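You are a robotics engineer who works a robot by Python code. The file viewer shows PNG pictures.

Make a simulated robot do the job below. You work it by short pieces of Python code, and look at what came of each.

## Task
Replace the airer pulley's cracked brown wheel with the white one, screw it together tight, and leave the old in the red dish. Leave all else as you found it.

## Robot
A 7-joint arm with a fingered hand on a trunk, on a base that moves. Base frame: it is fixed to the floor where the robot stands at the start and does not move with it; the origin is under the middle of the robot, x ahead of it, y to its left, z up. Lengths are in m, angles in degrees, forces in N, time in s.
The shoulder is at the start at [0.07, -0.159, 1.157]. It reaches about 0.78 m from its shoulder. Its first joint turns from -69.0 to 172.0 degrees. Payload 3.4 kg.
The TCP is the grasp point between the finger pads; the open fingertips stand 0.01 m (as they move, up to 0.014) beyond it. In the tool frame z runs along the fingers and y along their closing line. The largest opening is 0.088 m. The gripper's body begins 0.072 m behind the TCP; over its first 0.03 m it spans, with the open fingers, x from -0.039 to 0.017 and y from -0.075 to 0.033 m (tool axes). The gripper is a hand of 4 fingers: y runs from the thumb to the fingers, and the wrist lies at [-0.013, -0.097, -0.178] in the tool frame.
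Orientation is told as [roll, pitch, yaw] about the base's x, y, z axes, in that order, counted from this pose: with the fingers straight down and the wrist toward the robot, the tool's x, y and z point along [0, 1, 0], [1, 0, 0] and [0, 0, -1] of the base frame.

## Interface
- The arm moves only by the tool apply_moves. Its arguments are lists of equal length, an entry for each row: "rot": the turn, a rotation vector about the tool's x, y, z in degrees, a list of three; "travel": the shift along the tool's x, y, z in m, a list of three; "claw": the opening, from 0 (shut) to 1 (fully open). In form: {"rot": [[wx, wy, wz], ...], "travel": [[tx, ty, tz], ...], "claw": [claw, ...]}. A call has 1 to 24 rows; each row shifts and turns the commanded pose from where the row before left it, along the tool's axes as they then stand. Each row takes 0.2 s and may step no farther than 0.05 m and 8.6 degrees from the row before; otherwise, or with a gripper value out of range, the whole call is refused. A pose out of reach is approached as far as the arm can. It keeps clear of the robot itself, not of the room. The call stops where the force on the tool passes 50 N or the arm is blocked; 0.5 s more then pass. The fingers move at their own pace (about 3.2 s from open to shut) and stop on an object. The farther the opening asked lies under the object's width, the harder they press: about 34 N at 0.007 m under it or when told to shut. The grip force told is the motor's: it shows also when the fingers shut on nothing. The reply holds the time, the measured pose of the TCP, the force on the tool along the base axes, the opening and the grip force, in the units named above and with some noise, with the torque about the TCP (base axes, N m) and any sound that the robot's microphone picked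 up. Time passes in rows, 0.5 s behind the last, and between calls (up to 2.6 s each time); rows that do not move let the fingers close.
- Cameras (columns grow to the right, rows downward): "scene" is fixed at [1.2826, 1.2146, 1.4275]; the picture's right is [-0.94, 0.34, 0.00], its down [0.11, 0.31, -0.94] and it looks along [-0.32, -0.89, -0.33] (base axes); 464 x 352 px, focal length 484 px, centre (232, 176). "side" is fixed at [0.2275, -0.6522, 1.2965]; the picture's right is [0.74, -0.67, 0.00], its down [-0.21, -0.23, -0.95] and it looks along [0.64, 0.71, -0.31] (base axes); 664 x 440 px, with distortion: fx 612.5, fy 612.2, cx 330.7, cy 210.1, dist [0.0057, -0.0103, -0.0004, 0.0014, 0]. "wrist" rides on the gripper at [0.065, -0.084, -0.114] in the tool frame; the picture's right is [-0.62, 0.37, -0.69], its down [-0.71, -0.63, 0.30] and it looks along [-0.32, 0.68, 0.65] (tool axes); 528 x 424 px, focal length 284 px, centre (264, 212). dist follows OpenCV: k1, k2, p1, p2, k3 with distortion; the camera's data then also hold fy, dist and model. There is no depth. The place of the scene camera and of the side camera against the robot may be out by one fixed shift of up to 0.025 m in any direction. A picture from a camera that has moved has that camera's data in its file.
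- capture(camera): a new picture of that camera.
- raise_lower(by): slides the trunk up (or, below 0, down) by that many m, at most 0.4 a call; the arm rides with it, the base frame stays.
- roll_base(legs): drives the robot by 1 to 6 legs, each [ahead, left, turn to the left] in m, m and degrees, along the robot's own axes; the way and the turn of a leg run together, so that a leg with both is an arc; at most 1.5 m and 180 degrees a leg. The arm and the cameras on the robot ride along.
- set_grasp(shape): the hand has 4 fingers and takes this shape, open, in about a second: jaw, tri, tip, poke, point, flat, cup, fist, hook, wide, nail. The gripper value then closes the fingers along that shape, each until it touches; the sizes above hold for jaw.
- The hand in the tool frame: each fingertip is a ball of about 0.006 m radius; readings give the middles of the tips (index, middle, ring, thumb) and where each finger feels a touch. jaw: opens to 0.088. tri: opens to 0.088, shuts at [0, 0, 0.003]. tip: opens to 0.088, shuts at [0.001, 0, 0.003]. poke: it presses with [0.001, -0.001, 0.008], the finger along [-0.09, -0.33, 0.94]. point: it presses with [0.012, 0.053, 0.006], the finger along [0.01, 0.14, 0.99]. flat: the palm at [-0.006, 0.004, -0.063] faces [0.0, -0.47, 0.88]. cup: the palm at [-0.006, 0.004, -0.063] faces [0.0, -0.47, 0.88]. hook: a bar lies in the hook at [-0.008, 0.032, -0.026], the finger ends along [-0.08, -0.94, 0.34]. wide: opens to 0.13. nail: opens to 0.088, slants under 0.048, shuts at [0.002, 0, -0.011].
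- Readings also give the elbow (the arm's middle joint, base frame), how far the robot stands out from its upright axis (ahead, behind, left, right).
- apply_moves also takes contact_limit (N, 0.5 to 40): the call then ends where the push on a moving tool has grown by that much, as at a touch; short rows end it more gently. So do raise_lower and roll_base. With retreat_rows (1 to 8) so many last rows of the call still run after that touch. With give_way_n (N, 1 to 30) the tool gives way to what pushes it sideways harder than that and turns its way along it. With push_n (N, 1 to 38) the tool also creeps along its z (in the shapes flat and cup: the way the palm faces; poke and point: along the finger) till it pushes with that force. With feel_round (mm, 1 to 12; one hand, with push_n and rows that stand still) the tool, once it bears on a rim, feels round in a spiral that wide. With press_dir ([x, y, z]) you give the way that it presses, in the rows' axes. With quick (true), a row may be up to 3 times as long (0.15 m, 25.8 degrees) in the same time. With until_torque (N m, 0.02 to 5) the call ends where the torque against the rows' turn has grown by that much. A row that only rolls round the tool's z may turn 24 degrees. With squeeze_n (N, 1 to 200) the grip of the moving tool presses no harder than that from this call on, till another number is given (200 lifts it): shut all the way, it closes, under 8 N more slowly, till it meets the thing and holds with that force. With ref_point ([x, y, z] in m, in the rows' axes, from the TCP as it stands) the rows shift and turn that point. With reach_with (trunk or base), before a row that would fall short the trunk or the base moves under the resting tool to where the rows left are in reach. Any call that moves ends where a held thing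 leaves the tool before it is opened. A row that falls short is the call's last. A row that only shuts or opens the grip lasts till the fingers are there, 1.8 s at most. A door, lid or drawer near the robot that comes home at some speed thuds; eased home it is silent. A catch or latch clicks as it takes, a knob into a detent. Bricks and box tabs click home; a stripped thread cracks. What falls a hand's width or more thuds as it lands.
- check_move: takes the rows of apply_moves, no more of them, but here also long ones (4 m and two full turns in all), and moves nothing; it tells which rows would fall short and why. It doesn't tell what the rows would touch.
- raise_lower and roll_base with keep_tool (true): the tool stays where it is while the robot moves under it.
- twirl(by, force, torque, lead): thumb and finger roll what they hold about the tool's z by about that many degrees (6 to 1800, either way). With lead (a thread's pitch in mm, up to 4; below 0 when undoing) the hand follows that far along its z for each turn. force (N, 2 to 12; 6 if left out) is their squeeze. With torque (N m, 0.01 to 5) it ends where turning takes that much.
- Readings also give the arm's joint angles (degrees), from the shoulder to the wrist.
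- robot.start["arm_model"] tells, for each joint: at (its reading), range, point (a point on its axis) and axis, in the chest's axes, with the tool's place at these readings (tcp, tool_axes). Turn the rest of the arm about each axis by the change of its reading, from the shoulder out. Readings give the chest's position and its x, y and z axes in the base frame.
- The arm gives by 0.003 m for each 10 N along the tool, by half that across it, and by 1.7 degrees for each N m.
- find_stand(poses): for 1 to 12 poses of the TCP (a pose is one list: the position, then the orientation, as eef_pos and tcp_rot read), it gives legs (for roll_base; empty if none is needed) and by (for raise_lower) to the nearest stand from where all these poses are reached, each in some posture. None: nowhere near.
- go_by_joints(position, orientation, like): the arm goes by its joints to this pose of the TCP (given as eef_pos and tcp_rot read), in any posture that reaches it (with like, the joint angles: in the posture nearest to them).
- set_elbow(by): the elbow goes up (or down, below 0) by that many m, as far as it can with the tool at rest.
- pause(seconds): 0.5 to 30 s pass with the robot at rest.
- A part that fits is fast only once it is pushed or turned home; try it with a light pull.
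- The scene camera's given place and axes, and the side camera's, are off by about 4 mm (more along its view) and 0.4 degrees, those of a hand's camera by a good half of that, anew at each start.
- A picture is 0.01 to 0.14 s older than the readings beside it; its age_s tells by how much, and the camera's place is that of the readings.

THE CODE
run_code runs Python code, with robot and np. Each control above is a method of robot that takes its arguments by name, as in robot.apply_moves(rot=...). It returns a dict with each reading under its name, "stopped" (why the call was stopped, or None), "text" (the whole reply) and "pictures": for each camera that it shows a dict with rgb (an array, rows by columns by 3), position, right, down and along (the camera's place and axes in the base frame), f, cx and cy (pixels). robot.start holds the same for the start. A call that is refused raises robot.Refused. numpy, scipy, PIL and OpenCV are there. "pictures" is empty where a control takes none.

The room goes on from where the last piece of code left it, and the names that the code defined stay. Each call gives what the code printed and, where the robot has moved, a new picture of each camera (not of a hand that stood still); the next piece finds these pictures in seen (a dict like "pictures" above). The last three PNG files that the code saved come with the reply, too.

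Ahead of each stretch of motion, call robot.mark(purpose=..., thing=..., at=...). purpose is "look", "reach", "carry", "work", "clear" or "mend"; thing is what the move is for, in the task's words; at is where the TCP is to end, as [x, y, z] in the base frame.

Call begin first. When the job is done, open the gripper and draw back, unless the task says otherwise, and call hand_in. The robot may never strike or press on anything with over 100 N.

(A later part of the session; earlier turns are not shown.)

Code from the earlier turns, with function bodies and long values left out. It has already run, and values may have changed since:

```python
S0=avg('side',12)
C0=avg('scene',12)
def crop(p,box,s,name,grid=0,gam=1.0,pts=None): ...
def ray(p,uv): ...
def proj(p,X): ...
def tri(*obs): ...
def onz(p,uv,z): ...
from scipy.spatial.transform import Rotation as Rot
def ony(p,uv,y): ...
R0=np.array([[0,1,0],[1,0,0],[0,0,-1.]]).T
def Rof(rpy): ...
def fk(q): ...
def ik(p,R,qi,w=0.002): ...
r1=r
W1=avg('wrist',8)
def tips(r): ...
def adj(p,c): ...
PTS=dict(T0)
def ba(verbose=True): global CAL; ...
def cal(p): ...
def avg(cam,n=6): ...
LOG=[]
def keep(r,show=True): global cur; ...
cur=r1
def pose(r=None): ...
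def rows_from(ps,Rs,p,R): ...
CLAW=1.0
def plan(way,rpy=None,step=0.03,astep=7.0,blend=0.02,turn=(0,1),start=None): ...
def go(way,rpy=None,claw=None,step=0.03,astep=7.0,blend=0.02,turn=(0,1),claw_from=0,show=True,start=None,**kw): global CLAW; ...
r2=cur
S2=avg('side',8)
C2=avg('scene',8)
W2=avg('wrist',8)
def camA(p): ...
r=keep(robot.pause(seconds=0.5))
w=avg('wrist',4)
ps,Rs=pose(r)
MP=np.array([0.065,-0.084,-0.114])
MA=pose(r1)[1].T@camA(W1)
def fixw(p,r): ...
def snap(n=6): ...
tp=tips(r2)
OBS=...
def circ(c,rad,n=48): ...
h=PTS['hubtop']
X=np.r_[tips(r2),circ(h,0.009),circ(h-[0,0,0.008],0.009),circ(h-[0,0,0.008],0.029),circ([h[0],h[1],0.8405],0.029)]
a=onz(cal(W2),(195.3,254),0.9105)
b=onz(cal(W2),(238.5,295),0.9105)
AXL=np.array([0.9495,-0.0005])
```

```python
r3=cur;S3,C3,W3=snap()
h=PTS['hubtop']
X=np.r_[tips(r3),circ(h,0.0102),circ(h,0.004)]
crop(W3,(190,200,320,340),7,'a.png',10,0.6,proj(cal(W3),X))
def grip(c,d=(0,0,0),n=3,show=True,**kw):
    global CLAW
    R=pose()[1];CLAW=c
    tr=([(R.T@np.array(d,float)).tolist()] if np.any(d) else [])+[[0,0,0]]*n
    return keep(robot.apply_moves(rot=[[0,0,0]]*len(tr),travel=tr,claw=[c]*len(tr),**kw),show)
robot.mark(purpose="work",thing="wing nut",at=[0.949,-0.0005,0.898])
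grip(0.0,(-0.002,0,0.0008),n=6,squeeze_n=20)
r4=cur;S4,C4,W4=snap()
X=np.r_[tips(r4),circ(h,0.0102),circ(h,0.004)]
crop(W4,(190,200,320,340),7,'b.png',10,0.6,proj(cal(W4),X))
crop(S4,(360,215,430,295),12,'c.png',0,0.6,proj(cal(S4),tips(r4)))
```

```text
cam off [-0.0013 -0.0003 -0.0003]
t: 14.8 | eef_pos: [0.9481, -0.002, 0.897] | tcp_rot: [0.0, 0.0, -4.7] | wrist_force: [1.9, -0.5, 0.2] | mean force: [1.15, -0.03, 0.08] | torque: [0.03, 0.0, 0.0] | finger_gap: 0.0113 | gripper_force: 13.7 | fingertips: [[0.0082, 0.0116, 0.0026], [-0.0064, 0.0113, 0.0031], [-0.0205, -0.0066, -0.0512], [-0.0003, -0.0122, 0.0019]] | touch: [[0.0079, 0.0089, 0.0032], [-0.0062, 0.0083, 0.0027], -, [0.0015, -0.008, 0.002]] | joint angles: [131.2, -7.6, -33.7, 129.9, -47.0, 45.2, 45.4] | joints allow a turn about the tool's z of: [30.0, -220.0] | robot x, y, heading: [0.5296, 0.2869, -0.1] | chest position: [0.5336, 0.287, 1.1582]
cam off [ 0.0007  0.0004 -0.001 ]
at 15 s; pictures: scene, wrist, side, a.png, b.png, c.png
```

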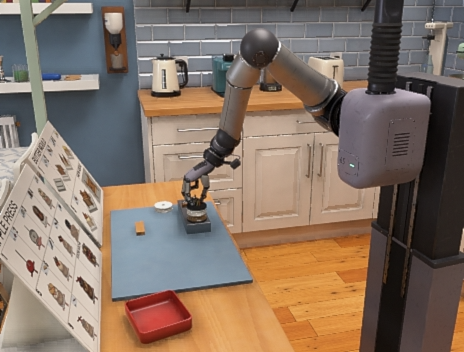

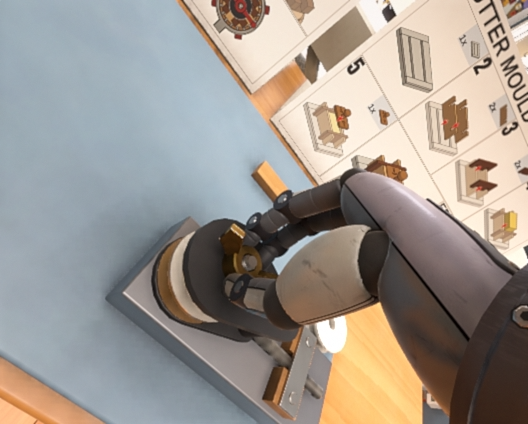

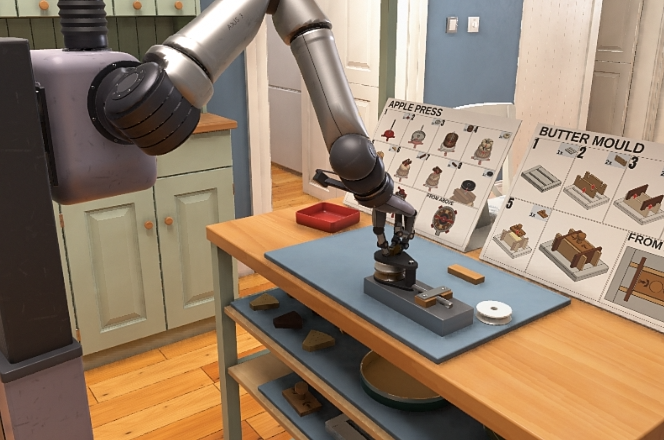

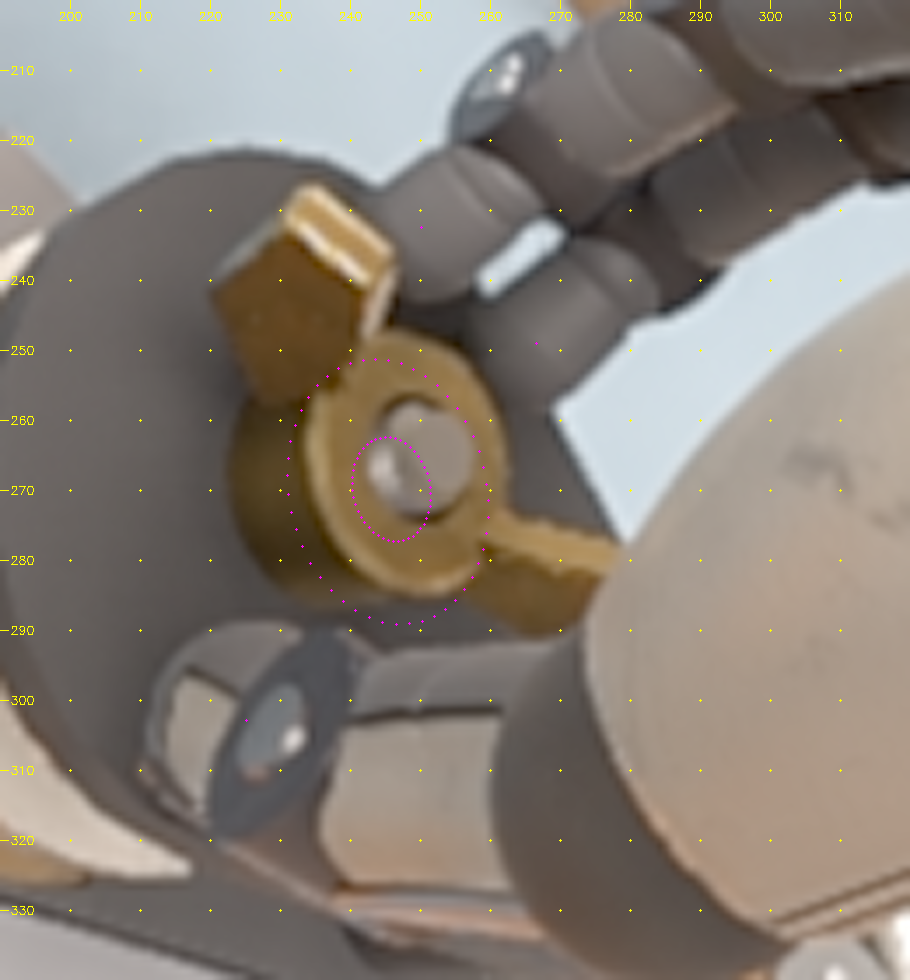

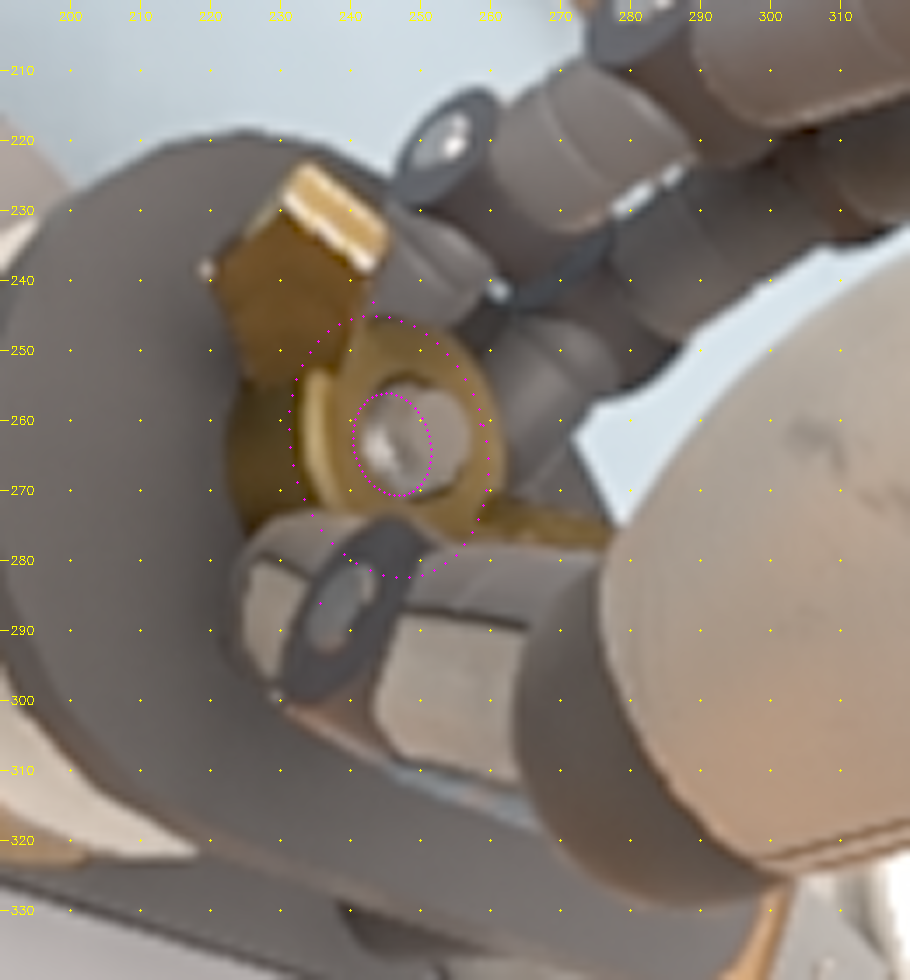

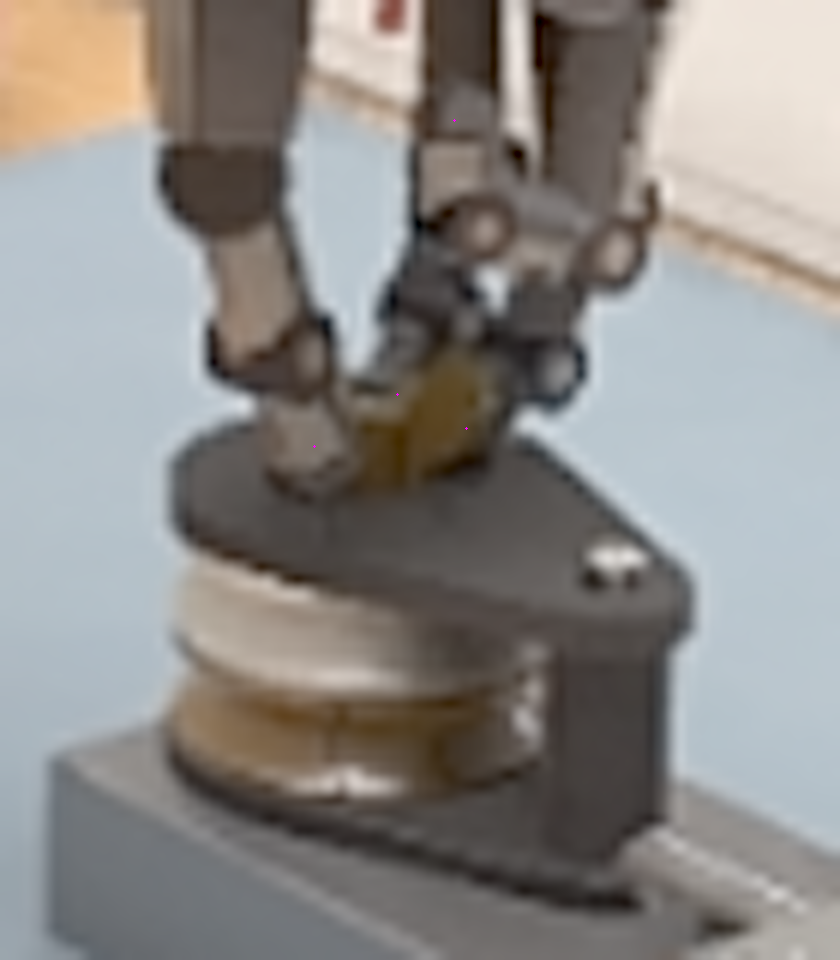

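```python
CMD=[np.array([0.9481,-0.0013,0.8975]),Rof([0,0,-4.85])]
ERR=[]
def yaw_of(R): return Rot.from_matrix(R@R0.T).as_euler('xyz',degrees=True)
def meas(r=None):
    r=r or cur; return np.array(r['eef_pos']),Rof(r['tcp_rot'])
def pose(r=None):
    if r is None: return CMD[0].copy(),CMD[1].copy()
    return r['cmd'] if 'cmd' in r else meas(r)
def tips(r):
    p,R=pose(r); return p+np.array(r['fingertips'])@R.T
def send(rot,tr,claw,show=True,**kw):
    global CLAW
    r=robot.apply_moves(rot=[list(map(float,a)) for a in rot],travel=[list(map(float,a)) for a in tr],claw=[float(c) for c in claw],**kw)
    p,R=pose();path=[(p,R)]
    for w,t in zip(rot,tr):
        p=p+R@np.array(t,float);R=R@Rot.from_rotvec(np.radians(w)).as_matrix();path.append((p,R))
    pm,Rm=meas(r)
    if r['stopped']:
        best=None
        for (a,A),(b,B) in zip(path[:-1],path[1:]):
            w=Rot.from_matrix(A.T@B).as_rotvec()
            for s in np.linspace(0,1,41):
                c=a+(b-a)*s;C=A@Rot.from_rotvec(w*s).as_matrix()
                d=np.linalg.norm(c-pm)**2+(0.3*Rot.from_matrix(C.T@Rm).magnitude())**2
                if best is None or d<best[0]: best=(d,c,C)
        p,R=best[1:]
    CMD[0],CMD[1]=p,R;CLAW=claw[-1];r['cmd']=(p.copy(),R.copy())
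    e=np.r_[(pm-p)*1000,np.degrees(Rot.from_matrix(Rm@R.T).as_rotvec())];ERR.append(e)
    keep(r,show)
    if show: print('   cmd',p,yaw_of(R).round(1),'meas-cmd',e.round(1))
    return r
def keep(r,show=True):
    global cur
    cur=r; LOG.append({k:v for k,v in r.items() if k!='pictures'})
    if show:
        skip=('elbow','trunk travel','stands out','chest axes','shape','robot x')
        print(' | '.join(l for l in r['text'].split('\n') if not l.startswith(skip)))
    return r
def go(way,rpy=None,claw=None,step=0.03,astep=7.0,blend=0.02,turn=(0,1),claw_from=0,show=True,still=0,**kw):
    rot,tr=plan(way,rpy,step,astep,blend,turn)
    n=len(rot); c=[CLAW if (claw is None or i<claw_from*n) else claw for i in range(n)]
    rot+=[[0,0,0]]*still;tr+=[[0,0,0]]*still;c+=[c[-1]]*still;n+=still
    for i in range(0,n,24):
        r=send(rot[i:i+24],tr[i:i+24],c[i:i+24],show,**kw)
        if r['stopped']: break
    return r
def grip(c,d=(0,0,0),n=3,show=True,**kw):
    R=pose()[1]
    tr=([(R.T@np.array(d,float)).tolist()] if np.any(d) else [])+[[0,0,0]]*n
    return send([[0,0,0]]*len(tr),tr,[c]*len(tr),show,**kw)
def turnrows(deg,dz,per,start=None,ease=True):
    p,R=start or pose();c=np.r_[AXL,p[2]]
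    for n in range(1,60):
        t=np.arange(n+1)/n;e=(0.5*t+0.5*(3*t*t-2*t**3)) if ease else t
        if np.diff(e).max()*abs(deg)<=per+1e-9: break
    Q=[Rot.from_euler('z',deg*x,degrees=True).as_matrix() for x in e[1:]]
    return rows_from([c+q@(p-c)+[0,0,dz*x] for q,x in zip(Q,e[1:])],[q@R for q in Q],p,R)
def turn(deg,dz=0,per=8,still=0,show=True,ease=True,**kw):
    rot,tr=turnrows(deg,dz,per,ease=ease);rot+=[[0,0,0]]*still;tr+=[[0,0,0]]*still
    return send(rot,tr,[CLAW]*len(rot),show,**kw)
AXL=np.array([0.9497,-0.0005])
robot.mark(purpose="work",thing="wing nut",at=[0.949,-0.001,0.898])
turn(40,0.0002,4,still=3,until_torque=1.2)
r5=cur;S5,C5,W5=snap()
X=np.r_[tips(r5),circ(np.r_[AXL,0.898],0.0102),circ(np.r_[AXL,0.898],0.004)]
crop(W5,(190,200,320,340),7,'b.png',10,0.6,proj(cal(W5),X))
crop(S5,(360,215,430,295),12,'c.png',0,0.6,proj(cal(S5),tips(r5)))
```

```text
t: 18.1 | eef_pos: [0.9496, -0.0028, 0.8956] | tcp_rot: [-0.1, -0.1, 34.9] | wrist_force: [2.9, -4.6, -0.2] | mean force: [2.79, -5.14, 0.02] | torque: [-0.02, -0.09, -0.2] | finger_gap: 0.01 | gripper_force: 19.3 | fingertips: [[0.0074, 0.0136, 0.0046], [-0.0083, 0.0071, 0.0022], [-0.0205, -0.0037, -0.0551], [0.0043, -0.0114, 0.0026]] | touch: [[0.0053, 0.0121, 0.005], [-0.0049, 0.0047, 0.0066], -, [0.0033, -0.0074, 0.0025]] | joint angles: [127.3, 1.1, -39.9, 117.0, -80.6, 60.8, 33.7] | joints allow a turn about the tool's z of: [70.0, -180.0] | chest position: [0.5316, 0.2856, 1.1569]
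   cmd [ 0.949  -0.0021  0.8977] [ 0.   0.  35.2] meas-cmd [ 0.6 -0.7 -2.1 -0.  -0.1 -0.3]
cam off [ 0.0007 -0.0005 -0.0022]
at 18 s; pictures: scene, wrist, side, b.png, c.png
```

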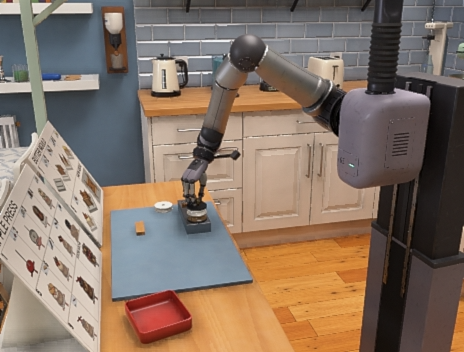

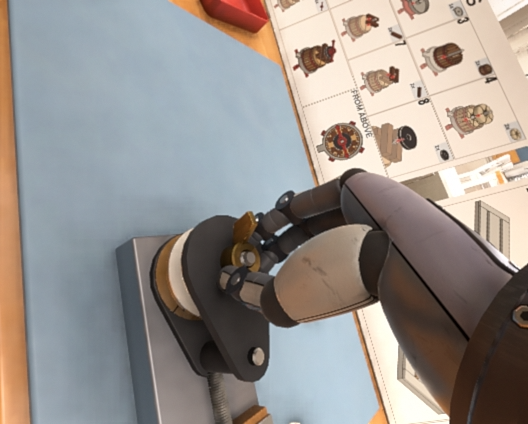

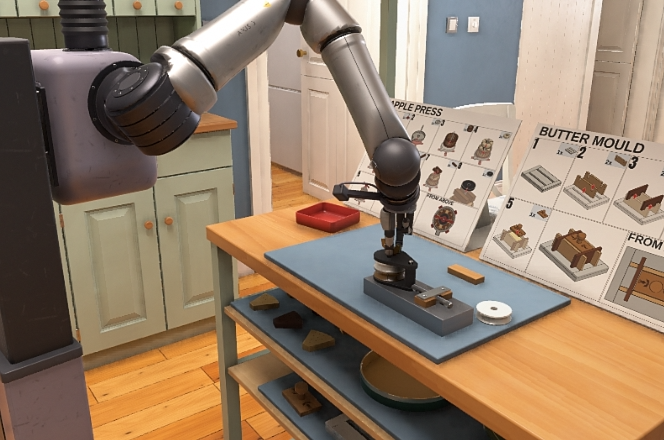

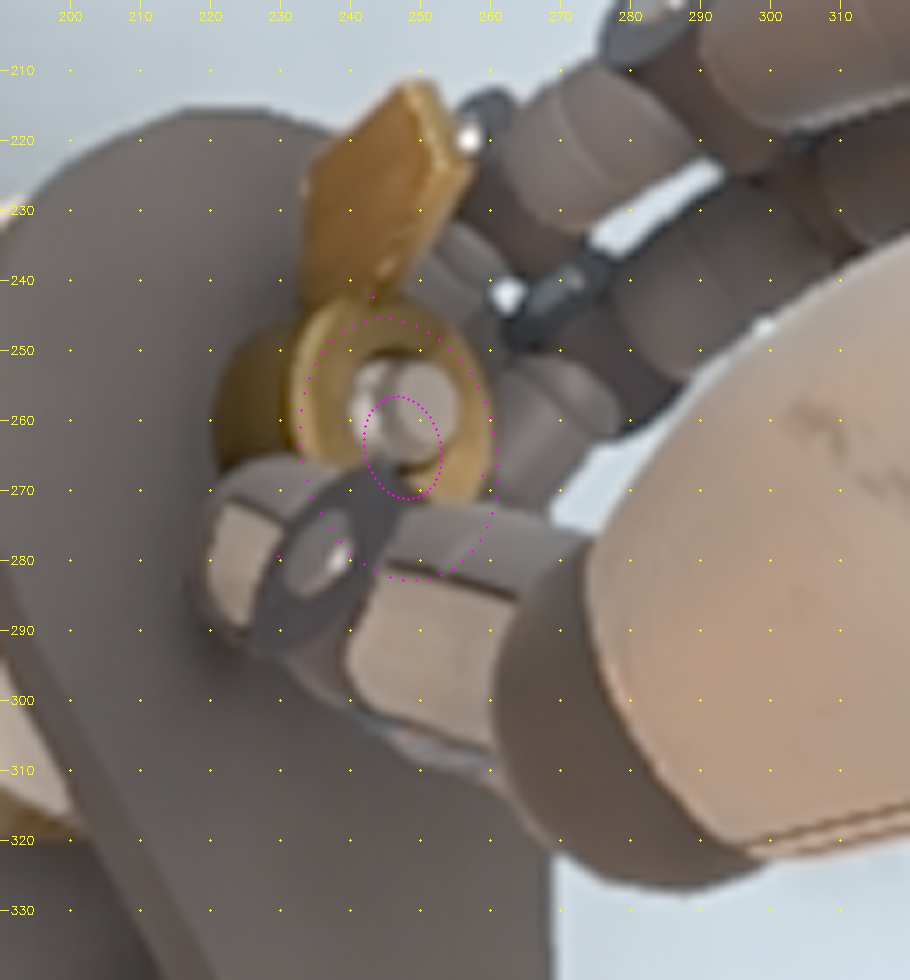

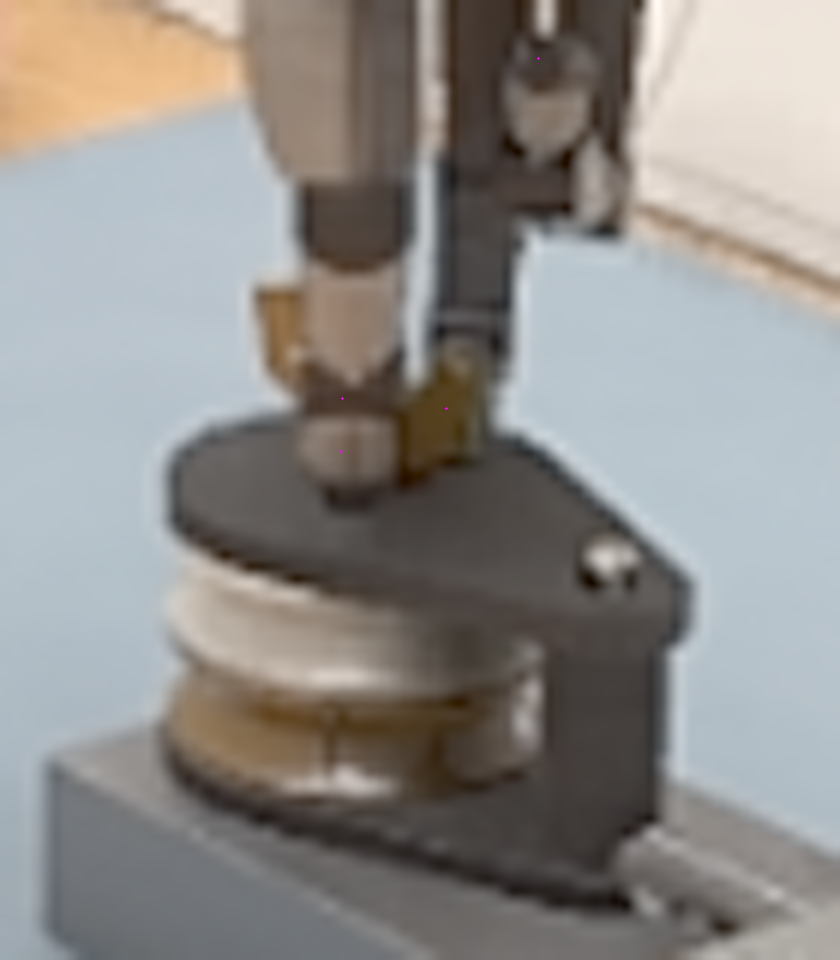

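```python
turn(50,0.0004,6,still=3,until_torque=1.0)
r6=cur;S6,C6,W6=snap()
X=np.r_[tips(r6),circ(np.r_[AXL,0.898],0.0102),circ(np.r_[AXL,0.898],0.004)]
crop(W6,(190,200,320,340),7,'b.png',10,0.6,proj(cal(W6),X))
crop(S6,(360,215,430,295),12,'c.png',0,0.6,proj(cal(S6),tips(r6)))
```

```text
t: 21.5 | eef_pos: [0.9544, 0.0012, 0.8978] | tcp_rot: [0.0, -0.5, 85.1] | wrist_force: [11.3, 6.5, 0.0] | mean force: [9.74, 7.57, -0.13] | torque: [0.05, -0.01, -0.02] | finger_gap: 0.0048 | gripper_force: 20.6 | fingertips: [[0.0065, 0.0096, 0.004], [-0.0079, 0.0062, 0.0027], [-0.0205, -0.0037, -0.0551], [-0.0058, -0.0053, 0.0003]] | touch: [[0.0055, 0.007, 0.004], [-0.0088, 0.0028, 0.0029], -, [-0.0041, -0.0041, -0.0009]] | joint angles: [118.8, 3.1, -41.1, 94.8, -111.1, 79.4, 18.3] | joints allow a turn about the tool's z of: [120.0, -130.0] | chest position: [0.5352, 0.2887, 1.158]
   cmd [ 0.9505 -0.0021  0.8981] [ 0.   0.  85.2] meas-cmd [ 3.9  3.3 -0.3  0.5 -0.  -0. ]
cam off [ 0.0052  0.0042 -0.001 ]
at 22 s; pictures: scene, wrist, side, b.png, c.png
```

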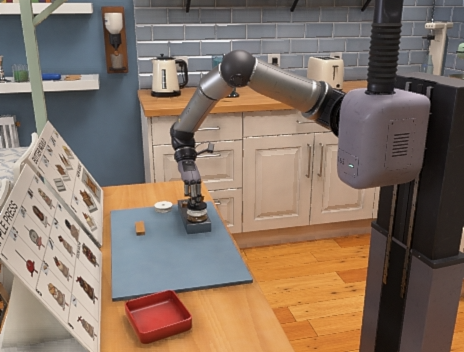

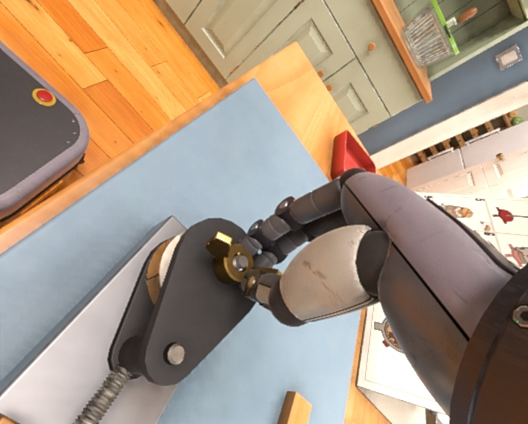

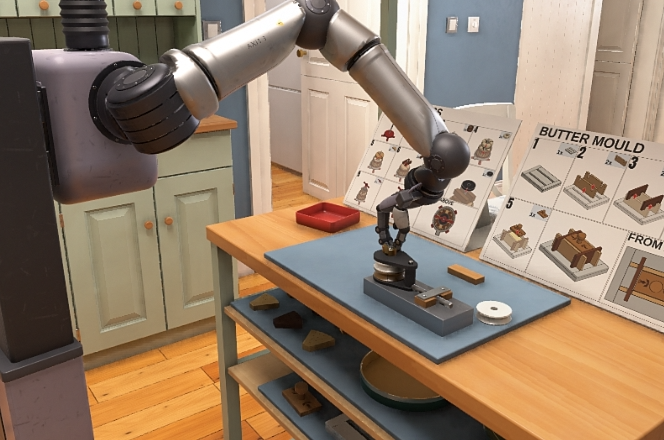

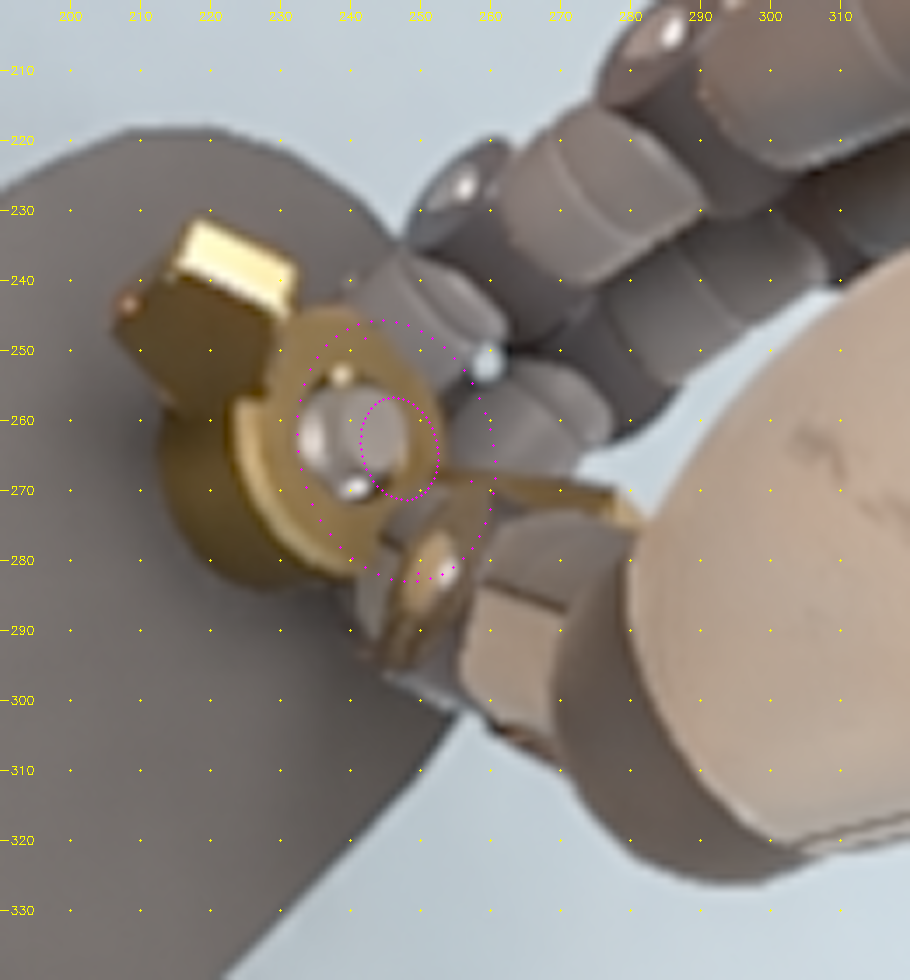

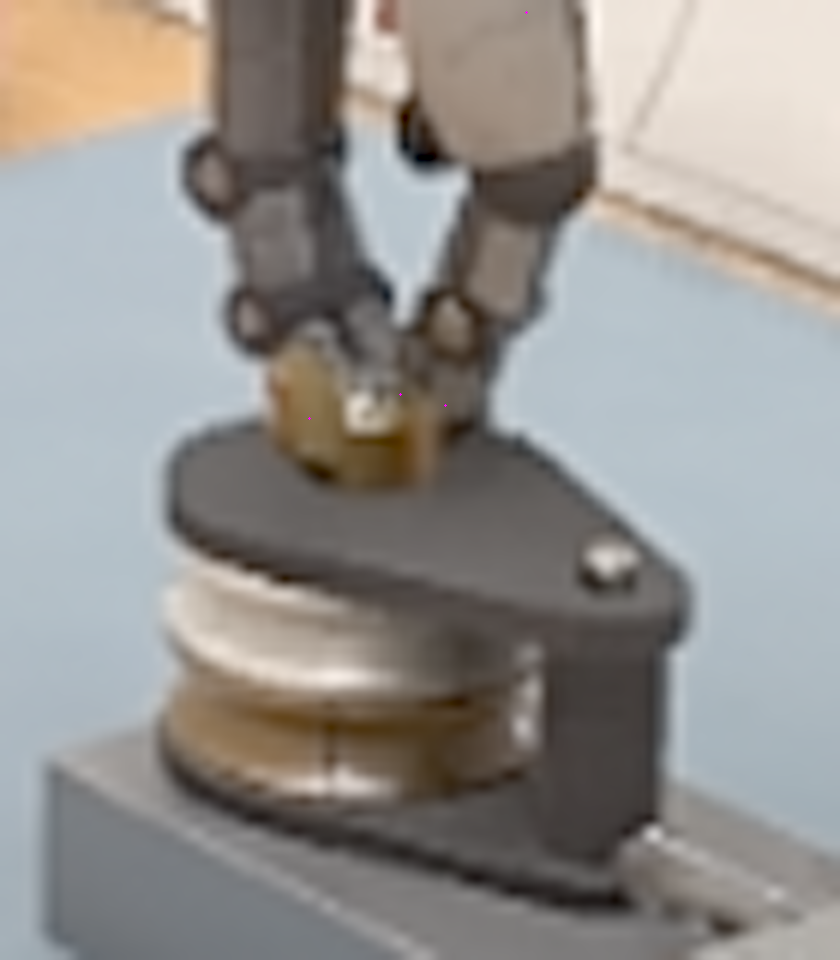

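```python
def nutang(W,hub,wing,zt):
    a=onz(cal(W),hub,zt);b=onz(cal(W),wing,zt+0.0135);d=b-a
    return a,np.hypot(*d[:2]),np.degrees(np.arctan2(-d[0],d[1]))
print(nutang(W4,(248.2,263.5),(238.3,231),0.8975),nutang(W6,(238.3,263),(224,238.5),0.898))
robot.mark(purpose="mend",thing="wing nut",at=[0.950,-0.002,0.898])
rot,tr=turnrows(10,-0.0005,4)
send([[0,0,0]]+rot,[[0,0,0]]+tr,[0.28]*(len(rot)+1),squeeze_n=7)
grip(0,n=4)
r7=cur;S7,C7,W7=snap()
X=np.r_[tips(r7),circ(np.r_[AXL,0.898],0.0102),circ(np.r_[AXL,0.898],0.004)]
crop(W7,(190,200,320,340),7,'b.png',10,0.6,proj(cal(W7),X))
crop(S7,(360,215,430,295),12,'c.png',0,0.6,proj(cal(S7),tips(r7)))
```

```text
(array([ 0.95  , -0.0013,  0.8975]), np.float64(0.021119292217659454), np.float64(-3.131501897830925)) (array([ 0.9444, -0.0037,  0.898 ]), np.float64(0.02055435320141162), np.float64(100.65116886990428))
t: 24.7 | eef_pos: [0.9519, -0.0008, 0.896] | tcp_rot: [0.2, -0.1, 95.1] | wrist_force: [-0.3, -0.4, -0.3] | torque: [-0.02, -0.01, -0.01] | finger_gap: 0.0242 | gripper_force: 0.0 | fingertips: [[0.0073, 0.0183, 0.0041], [-0.0081, 0.0177, 0.0035], [-0.0213, -0.006, -0.0468], [0.0, -0.0192, 0.0012]] | joint angles: [117.1, 2.5, -41.2, 91.2, -116.2, 81.8, 14.1] | joints allow a turn about the tool's z of: [130.0, -120.0] | chest position: [0.5324, 0.2861, 1.1566]
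   cmd [ 0.9508 -0.0019  0.8976] [ 0.   0.  95.1] meas-cmd [ 1.1  1.1 -1.6  0.1  0.2 -0. ]
t: 26.4 | eef_pos: [0.9519, -0.001, 0.8959] | tcp_rot: [0.2, -0.1, 95.1] | wrist_force: [0.1, 0.3, 0.1] | mean force: [-0.03, 0.45, -0.01] | torque: [0.03, -0.02, 0.01] | finger_gap: 0.0142 | gripper_force: 5.2 | fingertips: [[0.0065, 0.0139, 0.0042], [-0.0069, 0.0117, 0.0035], [-0.0206, -0.006, -0.0522], [0.0009, -0.0133, 0.0017]] | touch: [[0.0062, 0.0098, 0.0046], [-0.0049, 0.009, 0.003], -, [0.0021, -0.0085, 0.0035]] | joint angles: [117.1, 2.6, -41.2, 91.1, -116.2, 81.8, 14.1] | joints allow a turn about the tool's z of: [130.0, -120.0] | chest position: [0.5324, 0.2861, 1.1565]
   cmd [ 0.9508 -0.0019  0.8976] [ 0.   0.  95.1] meas-cmd [ 1.1  0.9 -1.7  0.1  0.2 -0. ]
cam off [ 0.0004  0.0008 -0.0021]
at 26 s; pictures: scene, wrist, side, b.png, c.png
```

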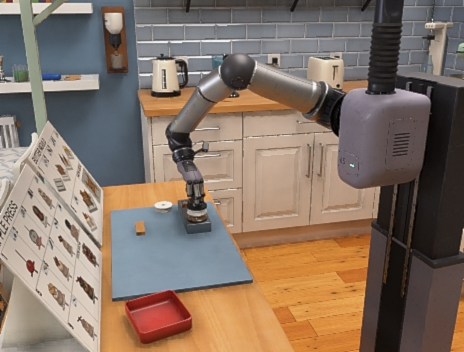

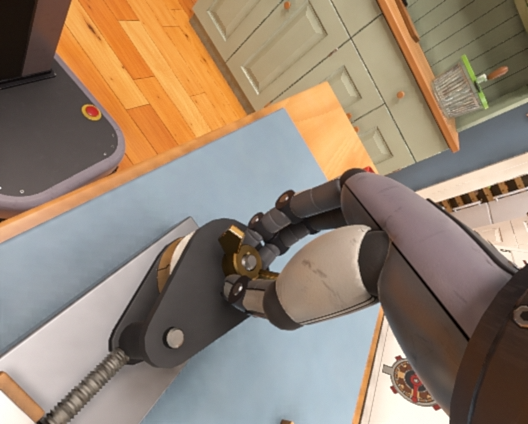

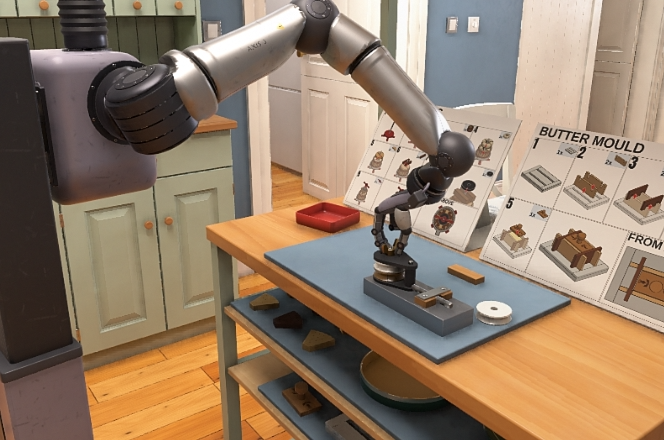

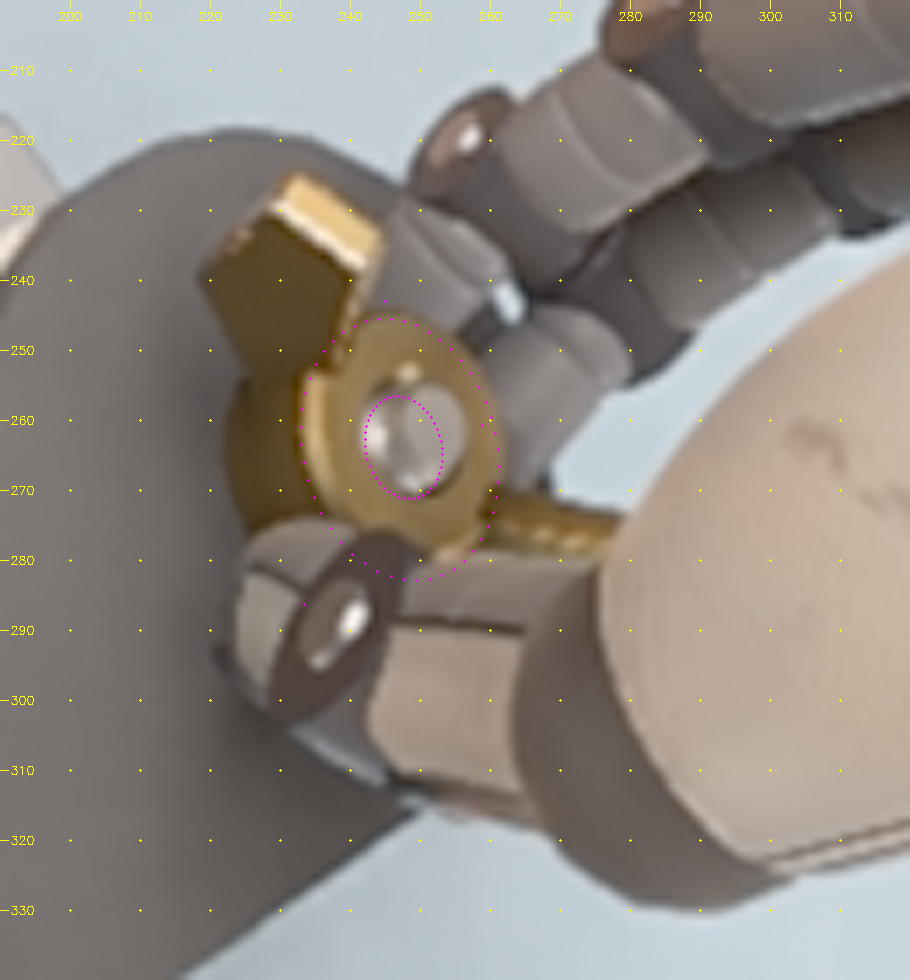

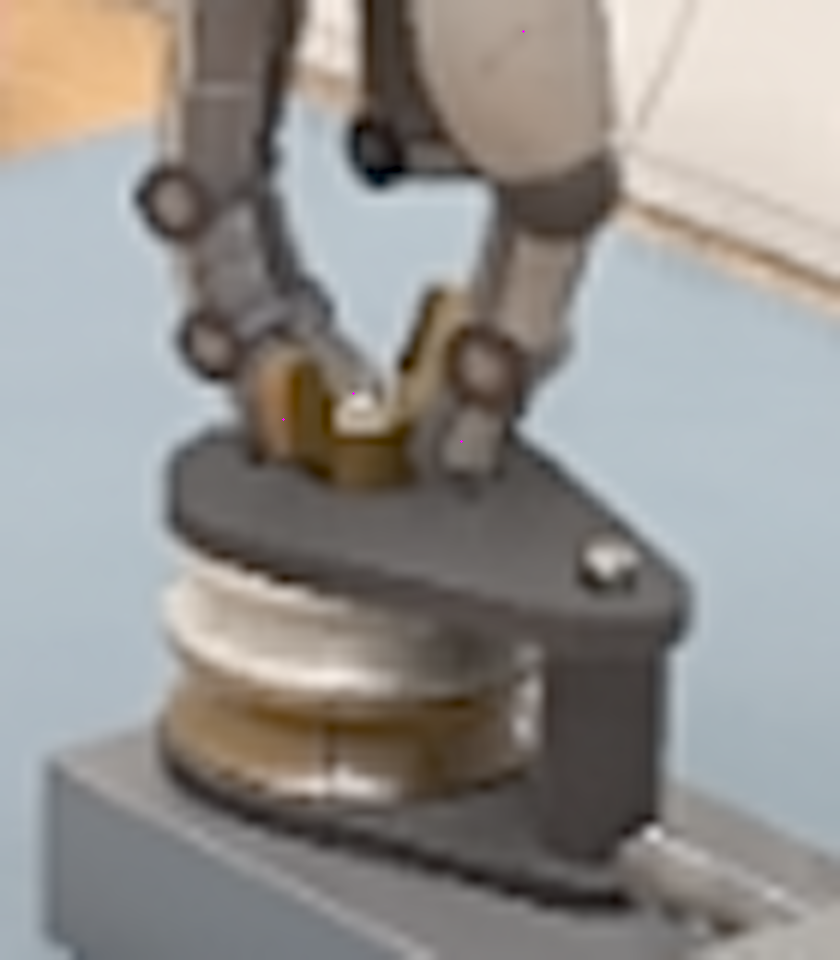

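```python
robot.mark(purpose="work",thing="wing nut",at=[0.951,0.0,0.898])
rot,tr=turnrows(80,0.0005,8.5);print(robot.check_move(rot=rot,travel=tr,claw=[0]*len(rot))['text'])
try: turn(80,0.0005,13,still=3)
except robot.Refused as e:
    print('refused',e); turn(80,0.0005,8.5,still=3)
def look(z=0.898):
    global S,C,W
    S,C,W=snap();SN.append((cur,S,C,W))
    X=np.r_[tips(cur),circ(np.r_[AXL,z],0.0102),circ(np.r_[AXL,z],0.004)]
    crop(W,(190,200,320,340),7,'b.png',10,0.6,proj(cal(W),X))
    crop(S,(360,215,430,295),12,'c.png',10,0.6,proj(cal(S),tips(cur)))
SN=[]
look()
```

```text
every row is in reach
fingertips at the last pose, as now bent (base frame): [[0.936, -0.005, 0.893], [0.939, 0.009, 0.894], [0.959, 0.021, 0.949], [0.964, -0.001, 0.895]]
t: 28.8 | eef_pos: [0.9511, 0.0008, 0.8978] | tcp_rot: [-0.3, -0.3, 175.3] | wrist_force: [-1.9, 2.9, -0.3] | mean force: [-2.06, 2.21, -0.28] | torque: [-0.02, 0.06, -0.03] | finger_gap: 0.0133 | gripper_force: 6.9 | fingertips: [[0.0079, 0.0138, 0.0029], [-0.0085, 0.011, 0.0034], [-0.0215, -0.0031, -0.0551], [0.0003, -0.0117, 0.0023]] | touch: [[0.0071, 0.01, 0.0024], [-0.0051, 0.0086, 0.0028], -, [0.001, -0.0063, 0.0021]] | joint angles: [112.0, -11.1, -38.7, 81.1, -150.4, 82.5, -32.6] | joints allow a turn about the tool's z of: [210.0, -40.0] | chest position: [0.5316, 0.2871, 1.158]
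   cmd [0.9513 0.0003 0.8981] [  0.    0.  175.2] meas-cmd [-0.2  0.5 -0.3  0.3  0.3  0.1]
cam off [ 0.0012  0.0012 -0.003 ]
at 29 s; pictures: scene, wrist, side, b.png, c.png
```

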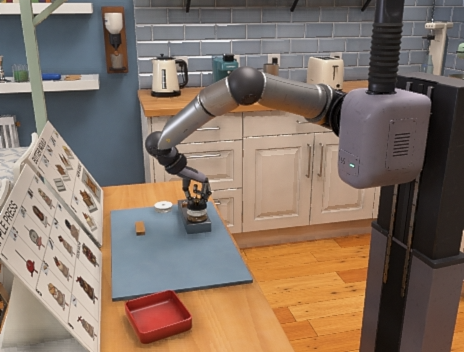

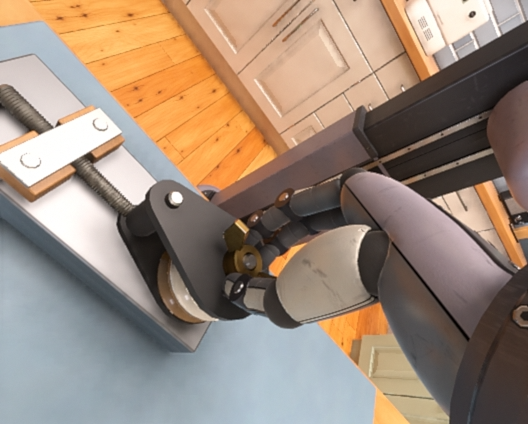

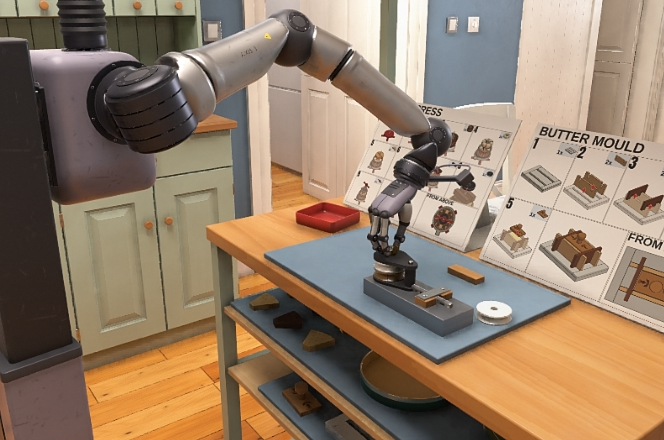

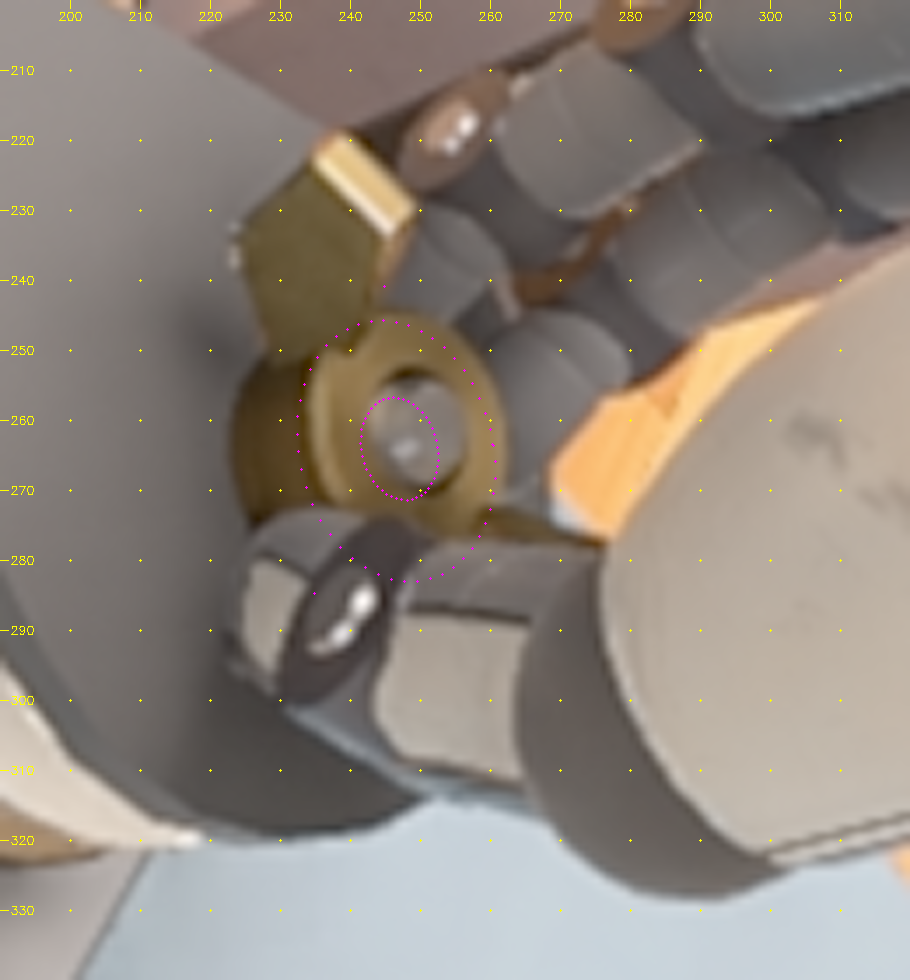

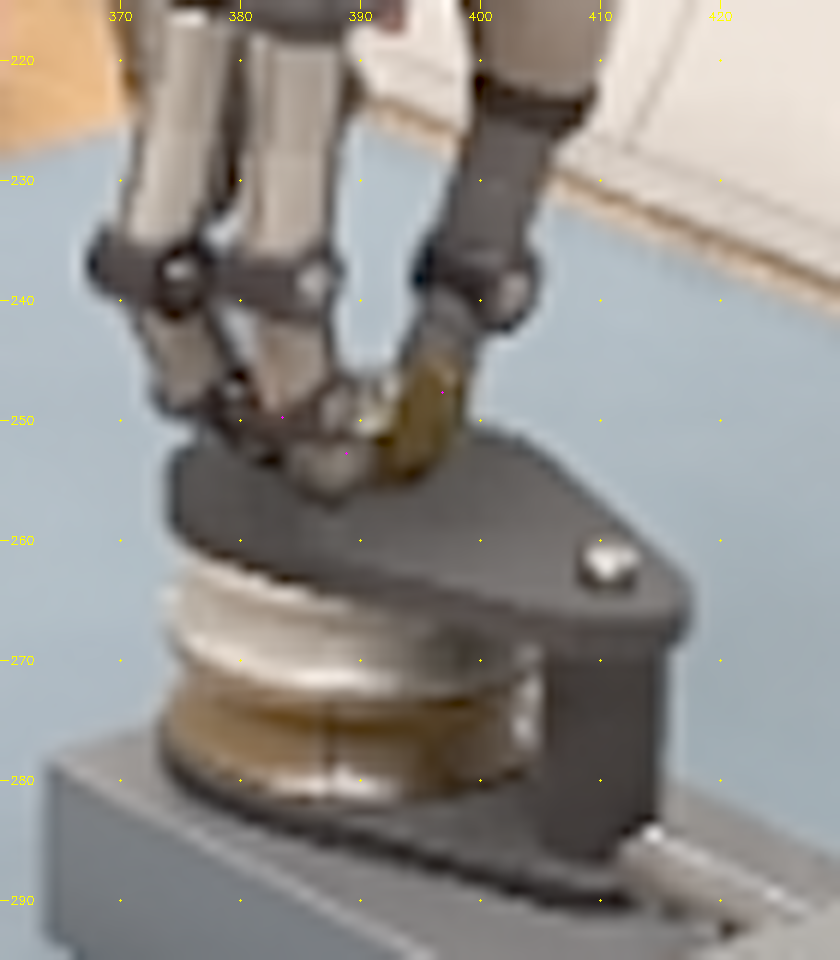

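```python
print(nutang(W,(248.6,262.3),(241.8,226.3),0.8985))
robot.mark(purpose="work",thing="wing nut",at=[0.948,-0.001,0.904])
rot,tr=turnrows(-180,0.006,15)
print(len(rot))
send([[0,0,0]]*4+rot,[[0,0,0.0001*(-1)**i] for i in range(4)]+tr,[0.7]*(4+len(rot)))
look()
crop(S0,(360,215,430,295),12,'a.png',10,0.6)
```

```text
(array([ 0.9486, -0.0004,  0.8985]), np.float64(0.020887953502355557), np.float64(168.53737498084715))
15
t: 34.2 | eef_pos: [0.9475, -0.0011, 0.9035] | tcp_rot: [0.4, 0.2, -4.7] | wrist_force: [0.4, 0.4, -0.2] | torque: [-0.01, -0.02, -0.02] | finger_gap: 0.0618 | gripper_force: 0.0 | fingertips: [[0.0066, 0.0365, 0.0041], [-0.0072, 0.0371, 0.0035], [-0.0211, -0.0052, -0.047], [-0.0005, -0.0381, 0.0018]] | joint angles: [132.6, -7.7, -34.0, 130.2, -49.0, 44.6, 46.8] | joints allow a turn about the tool's z of: [30.0, -210.0] | chest position: [0.5316, 0.2866, 1.1584]
   cmd [ 0.9481 -0.0013  0.9041] [ 0.   0.  -4.8] meas-cmd [-0.6  0.2 -0.6  0.4  0.2  0.1]
cam off [ 0.     -0.0005 -0.0005]
at 34 s; pictures: scene, wrist, side, b.png, c.png, a.png
```

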